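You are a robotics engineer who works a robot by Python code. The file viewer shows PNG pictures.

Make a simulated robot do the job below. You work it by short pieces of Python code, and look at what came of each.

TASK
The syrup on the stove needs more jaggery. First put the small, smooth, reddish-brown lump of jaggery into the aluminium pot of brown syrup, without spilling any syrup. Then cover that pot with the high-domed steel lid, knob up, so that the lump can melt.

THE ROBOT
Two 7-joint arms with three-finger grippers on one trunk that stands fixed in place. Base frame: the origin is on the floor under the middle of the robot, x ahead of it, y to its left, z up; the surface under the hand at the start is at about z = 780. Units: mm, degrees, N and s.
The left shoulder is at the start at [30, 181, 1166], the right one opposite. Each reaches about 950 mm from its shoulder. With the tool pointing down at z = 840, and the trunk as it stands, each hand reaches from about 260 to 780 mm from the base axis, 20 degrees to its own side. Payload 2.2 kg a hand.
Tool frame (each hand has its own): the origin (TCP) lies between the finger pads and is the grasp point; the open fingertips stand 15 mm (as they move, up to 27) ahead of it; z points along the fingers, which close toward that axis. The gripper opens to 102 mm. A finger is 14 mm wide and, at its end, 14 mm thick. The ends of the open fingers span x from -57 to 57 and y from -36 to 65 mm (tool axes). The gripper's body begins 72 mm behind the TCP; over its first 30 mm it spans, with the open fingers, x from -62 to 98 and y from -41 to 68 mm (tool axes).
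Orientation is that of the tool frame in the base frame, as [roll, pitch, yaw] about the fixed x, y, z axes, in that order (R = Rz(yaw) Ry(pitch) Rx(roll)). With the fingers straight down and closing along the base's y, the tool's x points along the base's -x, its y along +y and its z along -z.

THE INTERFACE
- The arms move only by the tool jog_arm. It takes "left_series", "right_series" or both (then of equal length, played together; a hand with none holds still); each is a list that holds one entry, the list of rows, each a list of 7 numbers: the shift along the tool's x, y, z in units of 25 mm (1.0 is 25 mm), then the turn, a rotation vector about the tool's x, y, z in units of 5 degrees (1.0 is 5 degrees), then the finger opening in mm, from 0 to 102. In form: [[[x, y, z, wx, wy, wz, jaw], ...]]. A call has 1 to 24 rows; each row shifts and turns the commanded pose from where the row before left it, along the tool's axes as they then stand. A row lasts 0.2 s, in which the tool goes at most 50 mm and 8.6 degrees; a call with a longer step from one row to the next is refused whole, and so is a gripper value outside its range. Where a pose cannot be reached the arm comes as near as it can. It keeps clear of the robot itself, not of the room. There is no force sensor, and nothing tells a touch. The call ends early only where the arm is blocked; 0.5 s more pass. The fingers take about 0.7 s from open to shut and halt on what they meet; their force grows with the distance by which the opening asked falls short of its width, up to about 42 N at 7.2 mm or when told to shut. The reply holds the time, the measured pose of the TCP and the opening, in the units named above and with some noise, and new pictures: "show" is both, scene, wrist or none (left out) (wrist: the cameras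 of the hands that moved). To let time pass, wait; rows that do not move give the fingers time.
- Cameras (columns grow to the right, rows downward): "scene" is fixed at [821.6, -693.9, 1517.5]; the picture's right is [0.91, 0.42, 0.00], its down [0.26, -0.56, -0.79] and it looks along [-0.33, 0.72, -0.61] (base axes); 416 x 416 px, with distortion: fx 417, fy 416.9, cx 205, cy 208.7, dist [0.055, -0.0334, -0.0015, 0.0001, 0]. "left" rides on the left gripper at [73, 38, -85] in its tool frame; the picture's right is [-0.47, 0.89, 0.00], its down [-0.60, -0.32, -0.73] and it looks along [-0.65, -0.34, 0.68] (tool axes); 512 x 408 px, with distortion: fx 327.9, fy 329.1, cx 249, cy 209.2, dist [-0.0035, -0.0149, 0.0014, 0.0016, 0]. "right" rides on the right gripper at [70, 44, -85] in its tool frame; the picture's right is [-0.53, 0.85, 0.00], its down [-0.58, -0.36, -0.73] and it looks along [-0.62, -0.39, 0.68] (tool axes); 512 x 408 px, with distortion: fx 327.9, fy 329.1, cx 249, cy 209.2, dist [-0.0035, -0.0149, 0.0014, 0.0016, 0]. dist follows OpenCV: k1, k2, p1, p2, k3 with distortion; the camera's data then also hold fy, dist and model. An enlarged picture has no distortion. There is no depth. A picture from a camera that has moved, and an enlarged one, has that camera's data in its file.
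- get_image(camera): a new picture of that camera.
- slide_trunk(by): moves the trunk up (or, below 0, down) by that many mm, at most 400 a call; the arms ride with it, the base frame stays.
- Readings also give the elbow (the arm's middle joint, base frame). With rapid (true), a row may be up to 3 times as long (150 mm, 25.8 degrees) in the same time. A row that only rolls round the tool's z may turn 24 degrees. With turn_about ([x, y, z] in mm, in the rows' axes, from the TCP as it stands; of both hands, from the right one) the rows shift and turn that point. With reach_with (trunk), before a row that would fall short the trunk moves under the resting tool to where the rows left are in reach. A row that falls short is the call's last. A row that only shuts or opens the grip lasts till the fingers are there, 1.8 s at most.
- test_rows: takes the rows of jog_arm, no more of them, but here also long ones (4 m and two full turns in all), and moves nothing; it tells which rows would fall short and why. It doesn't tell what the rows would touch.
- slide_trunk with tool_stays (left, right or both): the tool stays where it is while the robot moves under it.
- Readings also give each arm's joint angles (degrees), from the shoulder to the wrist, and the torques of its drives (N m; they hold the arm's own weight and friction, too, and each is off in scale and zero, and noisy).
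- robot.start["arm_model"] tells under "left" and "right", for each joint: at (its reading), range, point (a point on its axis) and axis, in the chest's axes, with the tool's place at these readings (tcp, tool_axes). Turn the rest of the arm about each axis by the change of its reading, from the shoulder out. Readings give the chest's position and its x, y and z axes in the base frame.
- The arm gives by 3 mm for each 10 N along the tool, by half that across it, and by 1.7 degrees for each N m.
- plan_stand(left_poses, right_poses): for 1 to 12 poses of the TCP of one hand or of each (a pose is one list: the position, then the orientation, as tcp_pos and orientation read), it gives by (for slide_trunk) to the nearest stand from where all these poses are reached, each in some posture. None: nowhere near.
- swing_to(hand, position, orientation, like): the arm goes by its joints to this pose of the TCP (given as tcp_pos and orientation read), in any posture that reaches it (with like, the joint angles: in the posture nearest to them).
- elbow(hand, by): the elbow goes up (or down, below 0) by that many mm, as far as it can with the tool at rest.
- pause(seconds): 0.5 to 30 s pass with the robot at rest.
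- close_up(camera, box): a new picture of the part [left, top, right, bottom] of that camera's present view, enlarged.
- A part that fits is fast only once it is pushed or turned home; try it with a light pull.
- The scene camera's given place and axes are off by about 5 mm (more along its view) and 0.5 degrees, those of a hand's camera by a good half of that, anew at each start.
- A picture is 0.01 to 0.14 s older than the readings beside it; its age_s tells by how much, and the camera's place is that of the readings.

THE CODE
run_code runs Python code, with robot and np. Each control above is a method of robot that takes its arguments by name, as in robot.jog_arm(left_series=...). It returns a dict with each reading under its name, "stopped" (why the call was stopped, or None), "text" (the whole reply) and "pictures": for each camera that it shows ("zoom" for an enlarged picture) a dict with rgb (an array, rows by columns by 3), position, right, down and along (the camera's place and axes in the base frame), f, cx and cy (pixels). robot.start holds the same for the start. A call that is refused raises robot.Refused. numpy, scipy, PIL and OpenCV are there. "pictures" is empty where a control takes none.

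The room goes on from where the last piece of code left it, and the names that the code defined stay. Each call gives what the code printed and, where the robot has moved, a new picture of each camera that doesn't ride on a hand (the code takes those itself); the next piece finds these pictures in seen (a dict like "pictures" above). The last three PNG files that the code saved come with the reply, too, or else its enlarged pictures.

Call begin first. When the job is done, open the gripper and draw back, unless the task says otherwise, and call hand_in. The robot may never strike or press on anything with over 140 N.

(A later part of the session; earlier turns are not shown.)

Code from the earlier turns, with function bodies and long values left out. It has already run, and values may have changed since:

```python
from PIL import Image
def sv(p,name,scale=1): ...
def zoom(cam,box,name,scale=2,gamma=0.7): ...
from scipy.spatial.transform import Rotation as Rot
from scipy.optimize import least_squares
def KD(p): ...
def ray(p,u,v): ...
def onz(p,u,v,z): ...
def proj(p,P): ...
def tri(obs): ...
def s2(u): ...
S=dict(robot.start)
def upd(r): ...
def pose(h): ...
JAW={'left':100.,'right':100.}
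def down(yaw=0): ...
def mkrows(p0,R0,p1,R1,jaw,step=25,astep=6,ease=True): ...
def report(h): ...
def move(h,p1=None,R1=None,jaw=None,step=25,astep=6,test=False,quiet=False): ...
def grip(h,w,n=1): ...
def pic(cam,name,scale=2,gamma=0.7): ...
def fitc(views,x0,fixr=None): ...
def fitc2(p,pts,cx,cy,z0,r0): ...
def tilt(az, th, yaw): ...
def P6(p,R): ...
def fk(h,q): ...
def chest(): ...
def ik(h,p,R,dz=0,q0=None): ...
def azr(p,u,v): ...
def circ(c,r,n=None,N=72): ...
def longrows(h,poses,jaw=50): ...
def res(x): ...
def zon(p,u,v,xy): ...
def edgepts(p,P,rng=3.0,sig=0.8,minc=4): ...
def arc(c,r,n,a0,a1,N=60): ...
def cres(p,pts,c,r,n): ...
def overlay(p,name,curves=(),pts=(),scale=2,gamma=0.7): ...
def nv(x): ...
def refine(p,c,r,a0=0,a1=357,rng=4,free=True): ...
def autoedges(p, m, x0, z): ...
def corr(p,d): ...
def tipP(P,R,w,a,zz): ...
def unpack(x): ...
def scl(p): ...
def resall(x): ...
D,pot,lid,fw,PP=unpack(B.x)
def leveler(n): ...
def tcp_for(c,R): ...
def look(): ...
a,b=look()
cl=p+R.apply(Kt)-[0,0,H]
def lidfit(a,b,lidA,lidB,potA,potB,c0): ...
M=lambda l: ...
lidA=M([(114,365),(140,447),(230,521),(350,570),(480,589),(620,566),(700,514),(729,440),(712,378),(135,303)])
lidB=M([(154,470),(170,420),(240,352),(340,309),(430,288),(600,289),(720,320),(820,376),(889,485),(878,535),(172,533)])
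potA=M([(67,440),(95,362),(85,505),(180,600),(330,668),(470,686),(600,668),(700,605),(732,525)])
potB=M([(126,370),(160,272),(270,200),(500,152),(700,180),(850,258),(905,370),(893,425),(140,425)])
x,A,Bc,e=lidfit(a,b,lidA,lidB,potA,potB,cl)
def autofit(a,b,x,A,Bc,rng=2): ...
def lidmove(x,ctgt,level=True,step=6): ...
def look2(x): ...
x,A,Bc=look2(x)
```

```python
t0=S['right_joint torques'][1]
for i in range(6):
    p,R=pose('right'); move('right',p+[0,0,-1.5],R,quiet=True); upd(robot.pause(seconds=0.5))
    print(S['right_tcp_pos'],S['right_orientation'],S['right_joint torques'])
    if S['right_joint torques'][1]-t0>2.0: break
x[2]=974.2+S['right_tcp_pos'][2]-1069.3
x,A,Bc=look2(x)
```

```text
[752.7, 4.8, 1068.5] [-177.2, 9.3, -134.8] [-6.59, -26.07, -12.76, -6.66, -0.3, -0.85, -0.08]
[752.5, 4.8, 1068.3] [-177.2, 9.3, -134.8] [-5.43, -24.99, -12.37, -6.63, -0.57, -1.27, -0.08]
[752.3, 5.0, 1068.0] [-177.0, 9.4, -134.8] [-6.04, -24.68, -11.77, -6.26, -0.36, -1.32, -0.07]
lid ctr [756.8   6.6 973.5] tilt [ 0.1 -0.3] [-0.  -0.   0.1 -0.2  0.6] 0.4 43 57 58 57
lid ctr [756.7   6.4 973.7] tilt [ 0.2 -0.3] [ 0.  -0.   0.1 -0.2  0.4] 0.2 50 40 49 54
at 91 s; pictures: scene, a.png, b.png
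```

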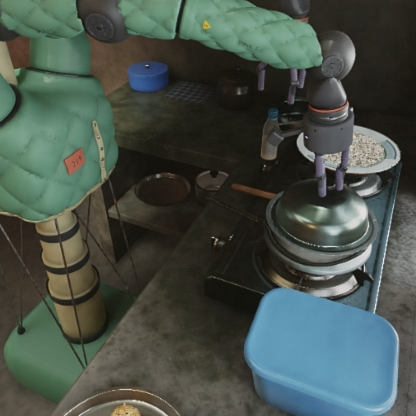

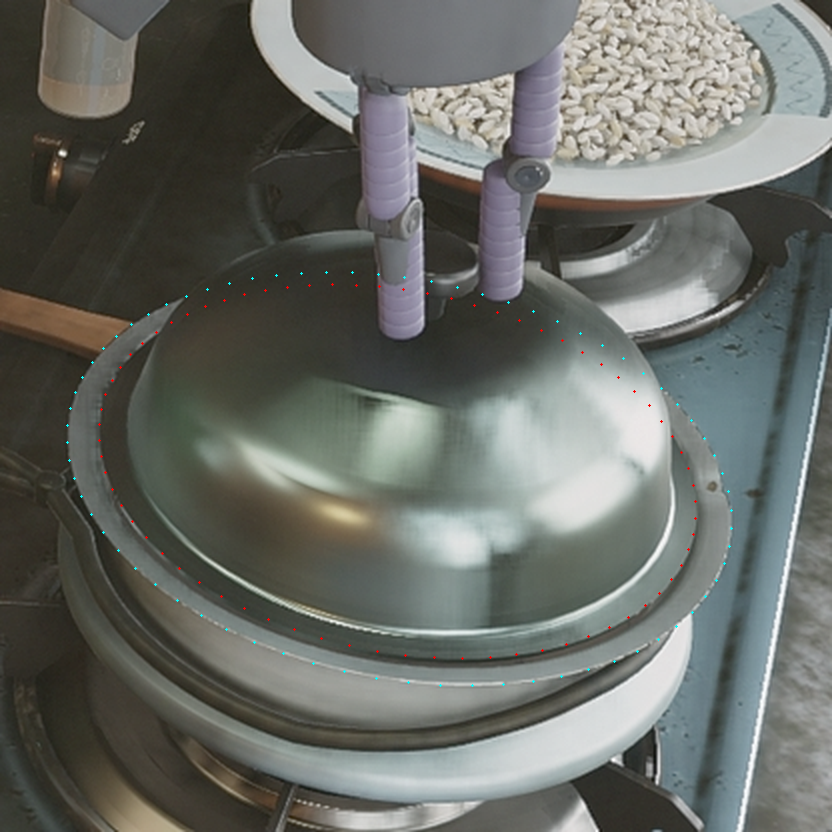

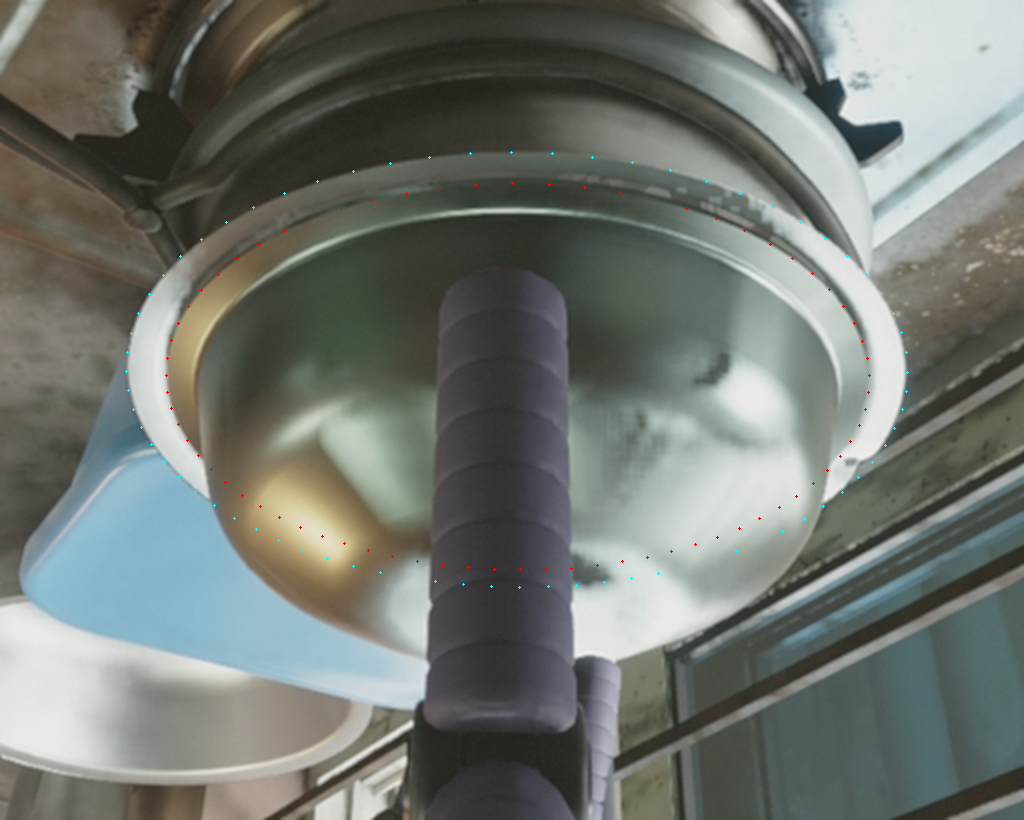

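```python
p,R=pose('right'); up=R.inv().apply([0,0,1.0])/25
JAW['right']=50
rows=[[*map(float,up*1.0),0,0,0,24.],[*map(float,up*1.0),0,0,0,30.],[0,0,0,0,0,0,36.],[0,0,0,0,0,0,44.],[0,0,0,0,0,0,50.],[0,0,0,0,0,0,50.]]
upd(robot.jog_arm(right_series=[rows])); report('right')
p,R=pose('right')
move('right',p-R.apply([0,0,50]),R,step=10)
upd(robot.pause(seconds=1))
x,A,Bc=look2(x)
r10=pic('right','r.png')
```

```text
right [ 753.5    3.9 1067. ] [-177.0, 9.3, -134.8] grip 48.0 q [-13.3, 71.4, 9.6, 31.0, -19.1, 64.0, -25.4] elb [388.6, -116.5, 1360.6] stopped None
right [ 748.1    0.9 1116.5] [-177.0, 9.3, -134.8] grip 48.0 q [-14.5, 65.8, 9.9, 34.1, -18.8, 66.4, -24.9] elb [380.1, -127.0, 1394.2] stopped None
lid ctr [756.7   7.  973.5] tilt [ 0.1 -0.4] [-0.  -0.   0.1 -0.2  0.6] 0.32 44 47 58 58
lid ctr [756.8   6.8 973.6] tilt [-0.  -0.2] [ 0.  -0.   0.1 -0.2  0.6] 0.18 50 44 47 57
at 96 s; pictures: scene, a.png, b.png, r.png
```

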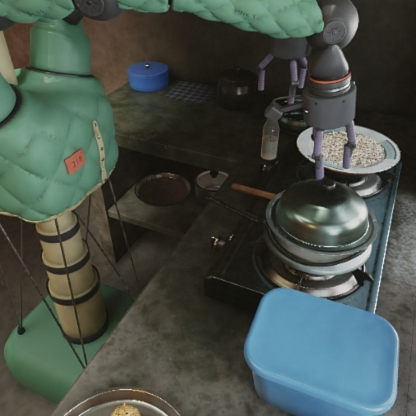

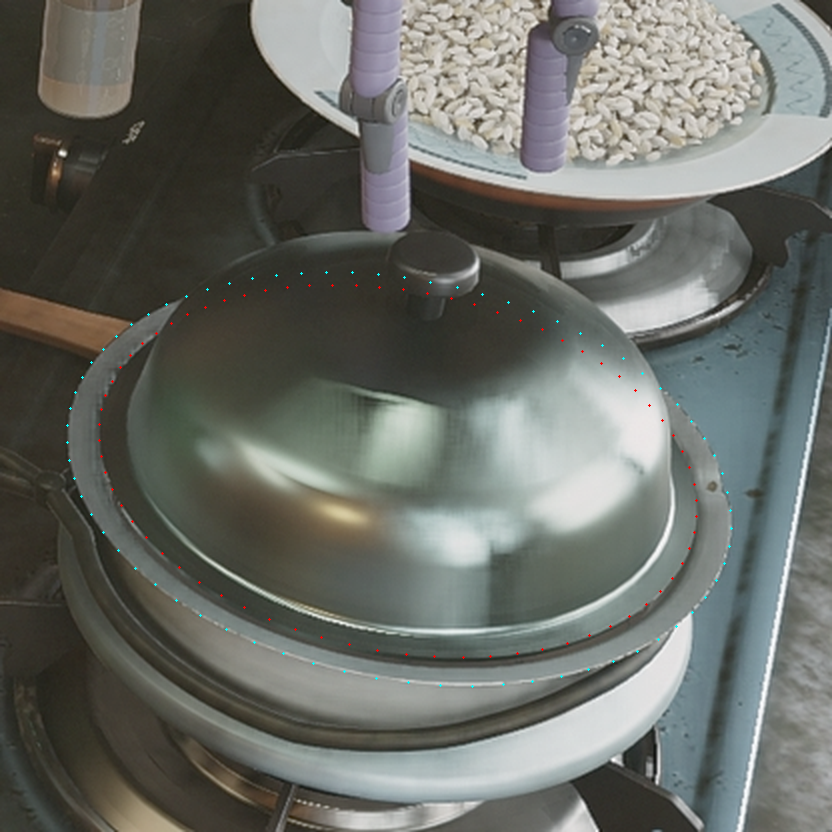

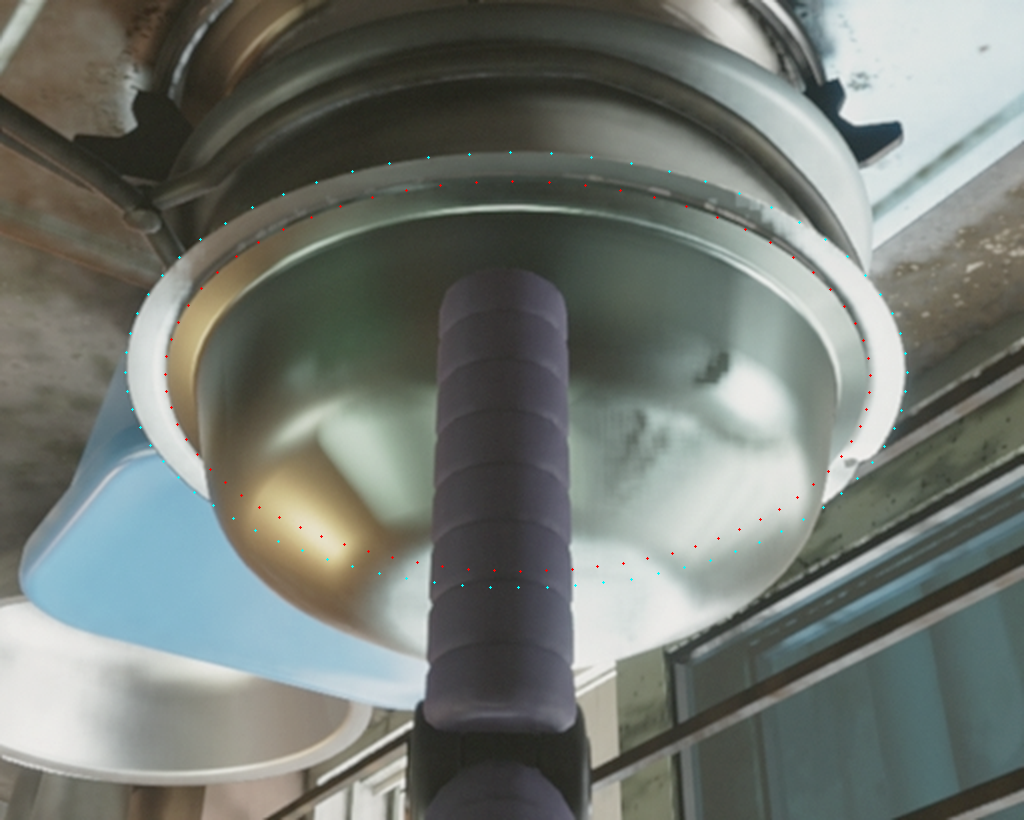

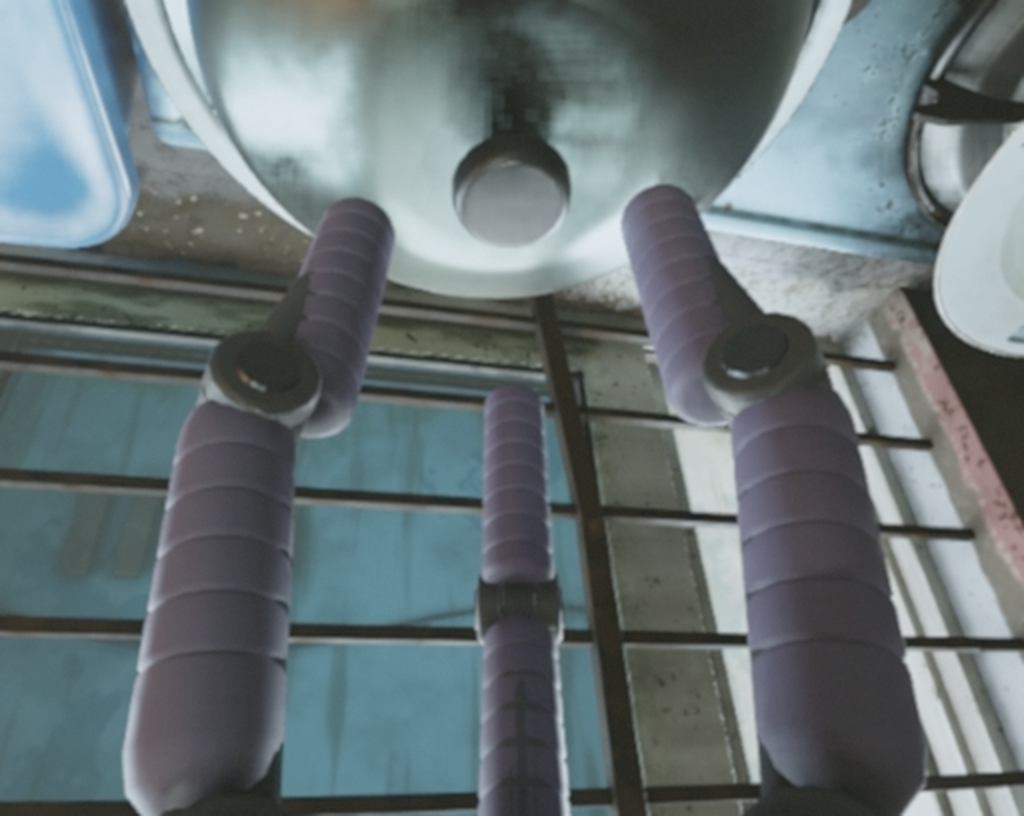

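```python
move('right',[620,-50,1190],down(45),jaw=100,step=25)
r11=pic('right','r.png')
move('right',[490,-170,1270],down(30),step=30)
move('left',[540,340,1220],down(0),step=30)
upd(robot.pause(seconds=3))
fin=robot.get_image(camera='scene')['pictures']['scene']
both=np.hstack([robot.start['pictures']['scene']['rgb'],fin['rgb']])
Image.fromarray(((both/255.)**0.7*255).astype(np.uint8)).resize((1664,832),Image.LANCZOS).save('cmp.png')
zf=zoom('scene',[200,140,400,340],'zf.png')
```

```text
right [ 618.4  -51.4 1190.3] [-179.9, -0.1, -135.0] grip 97.5 q [-16.3, 35.6, 21.6, 61.9, -20.9, 68.0, -19.6] elb [303.9, -183.1, 1520.2] stopped None
right [ 491.8 -168.1 1268.9] [179.9, -0.1, -150.0] grip 97.5 q [-10.8, 4.4, 26.1, 87.3, -21.4, 67.5, -10.2] elb [168.5, -264.9, 1598.3] stopped None
left [ 536.8  337.1 1220.3] [180.0, 0.2, -180.0] grip 97.2 q [9.9, 19.6, 7.1, 88.5, -22.4, 62.6, 0.1] elb [207.6, 321.7, 1578.5] stopped None
at 107 s; pictures: scene, r.png, cmp.png, zf.png
```

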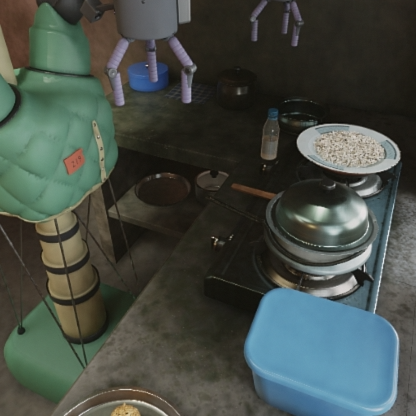

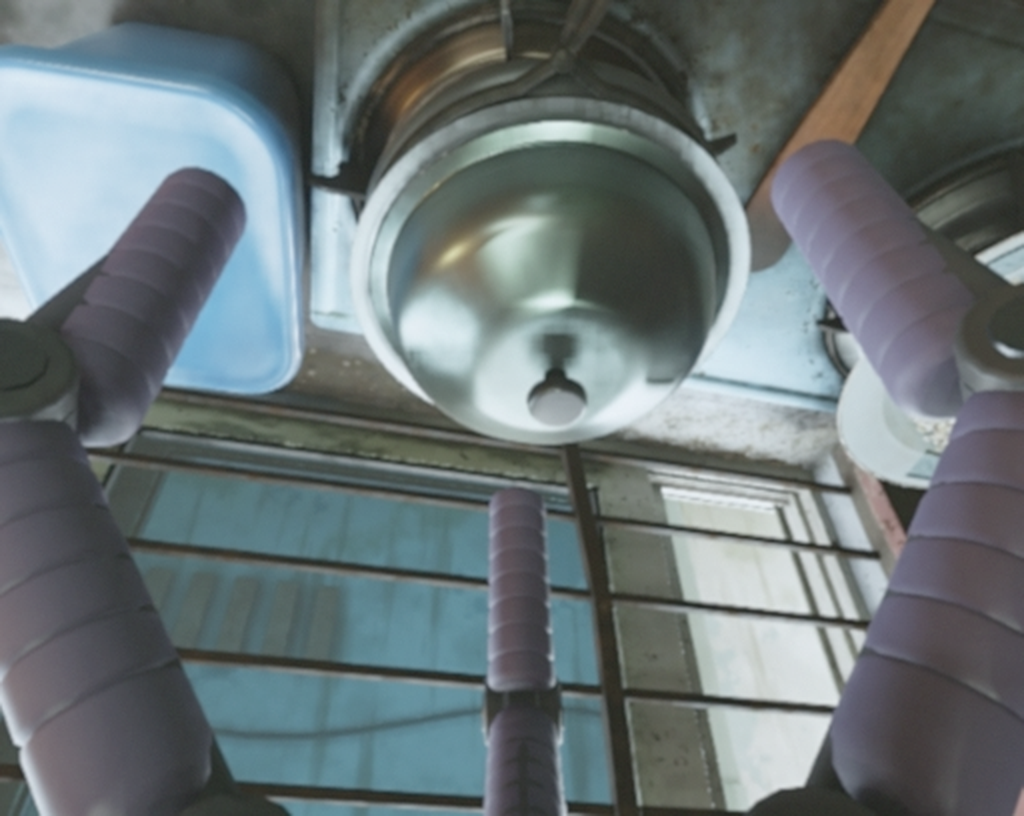

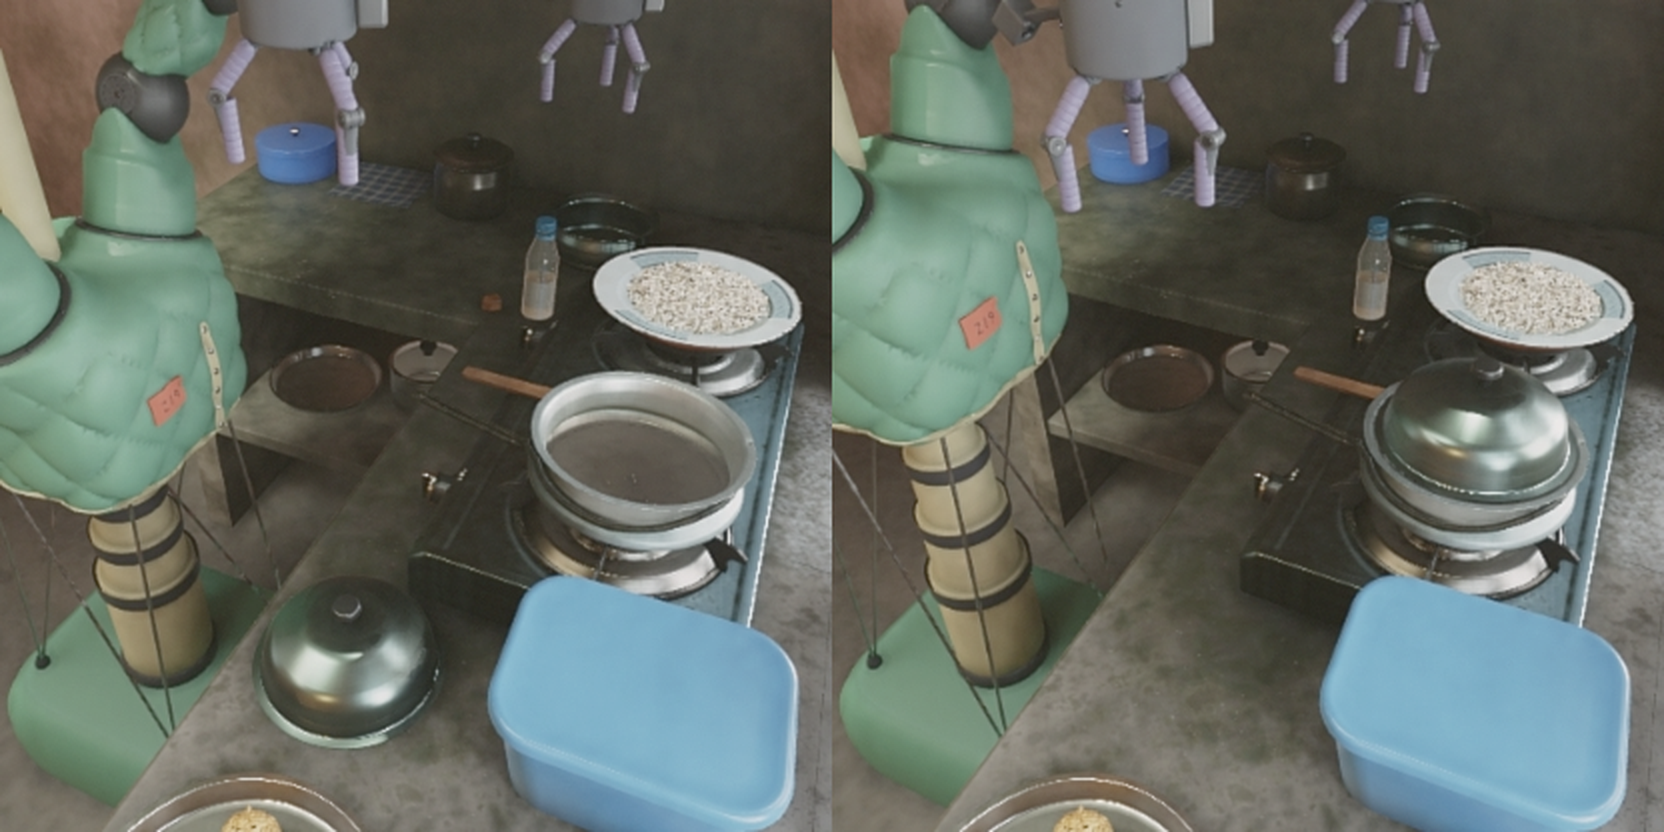

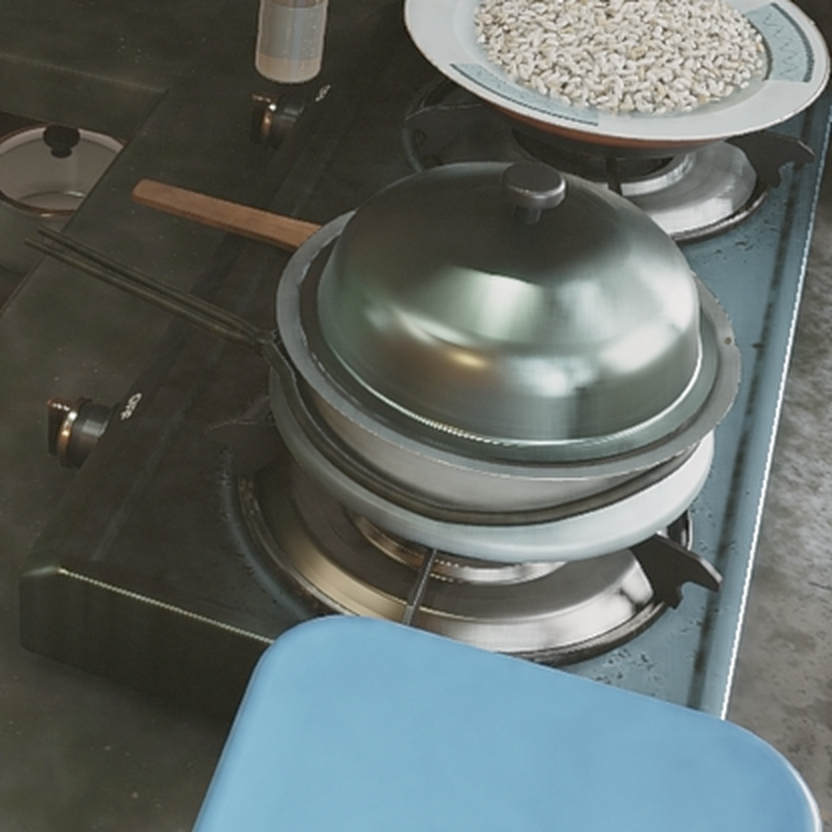

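Request:
hand_in()

```text
Handed in.
```

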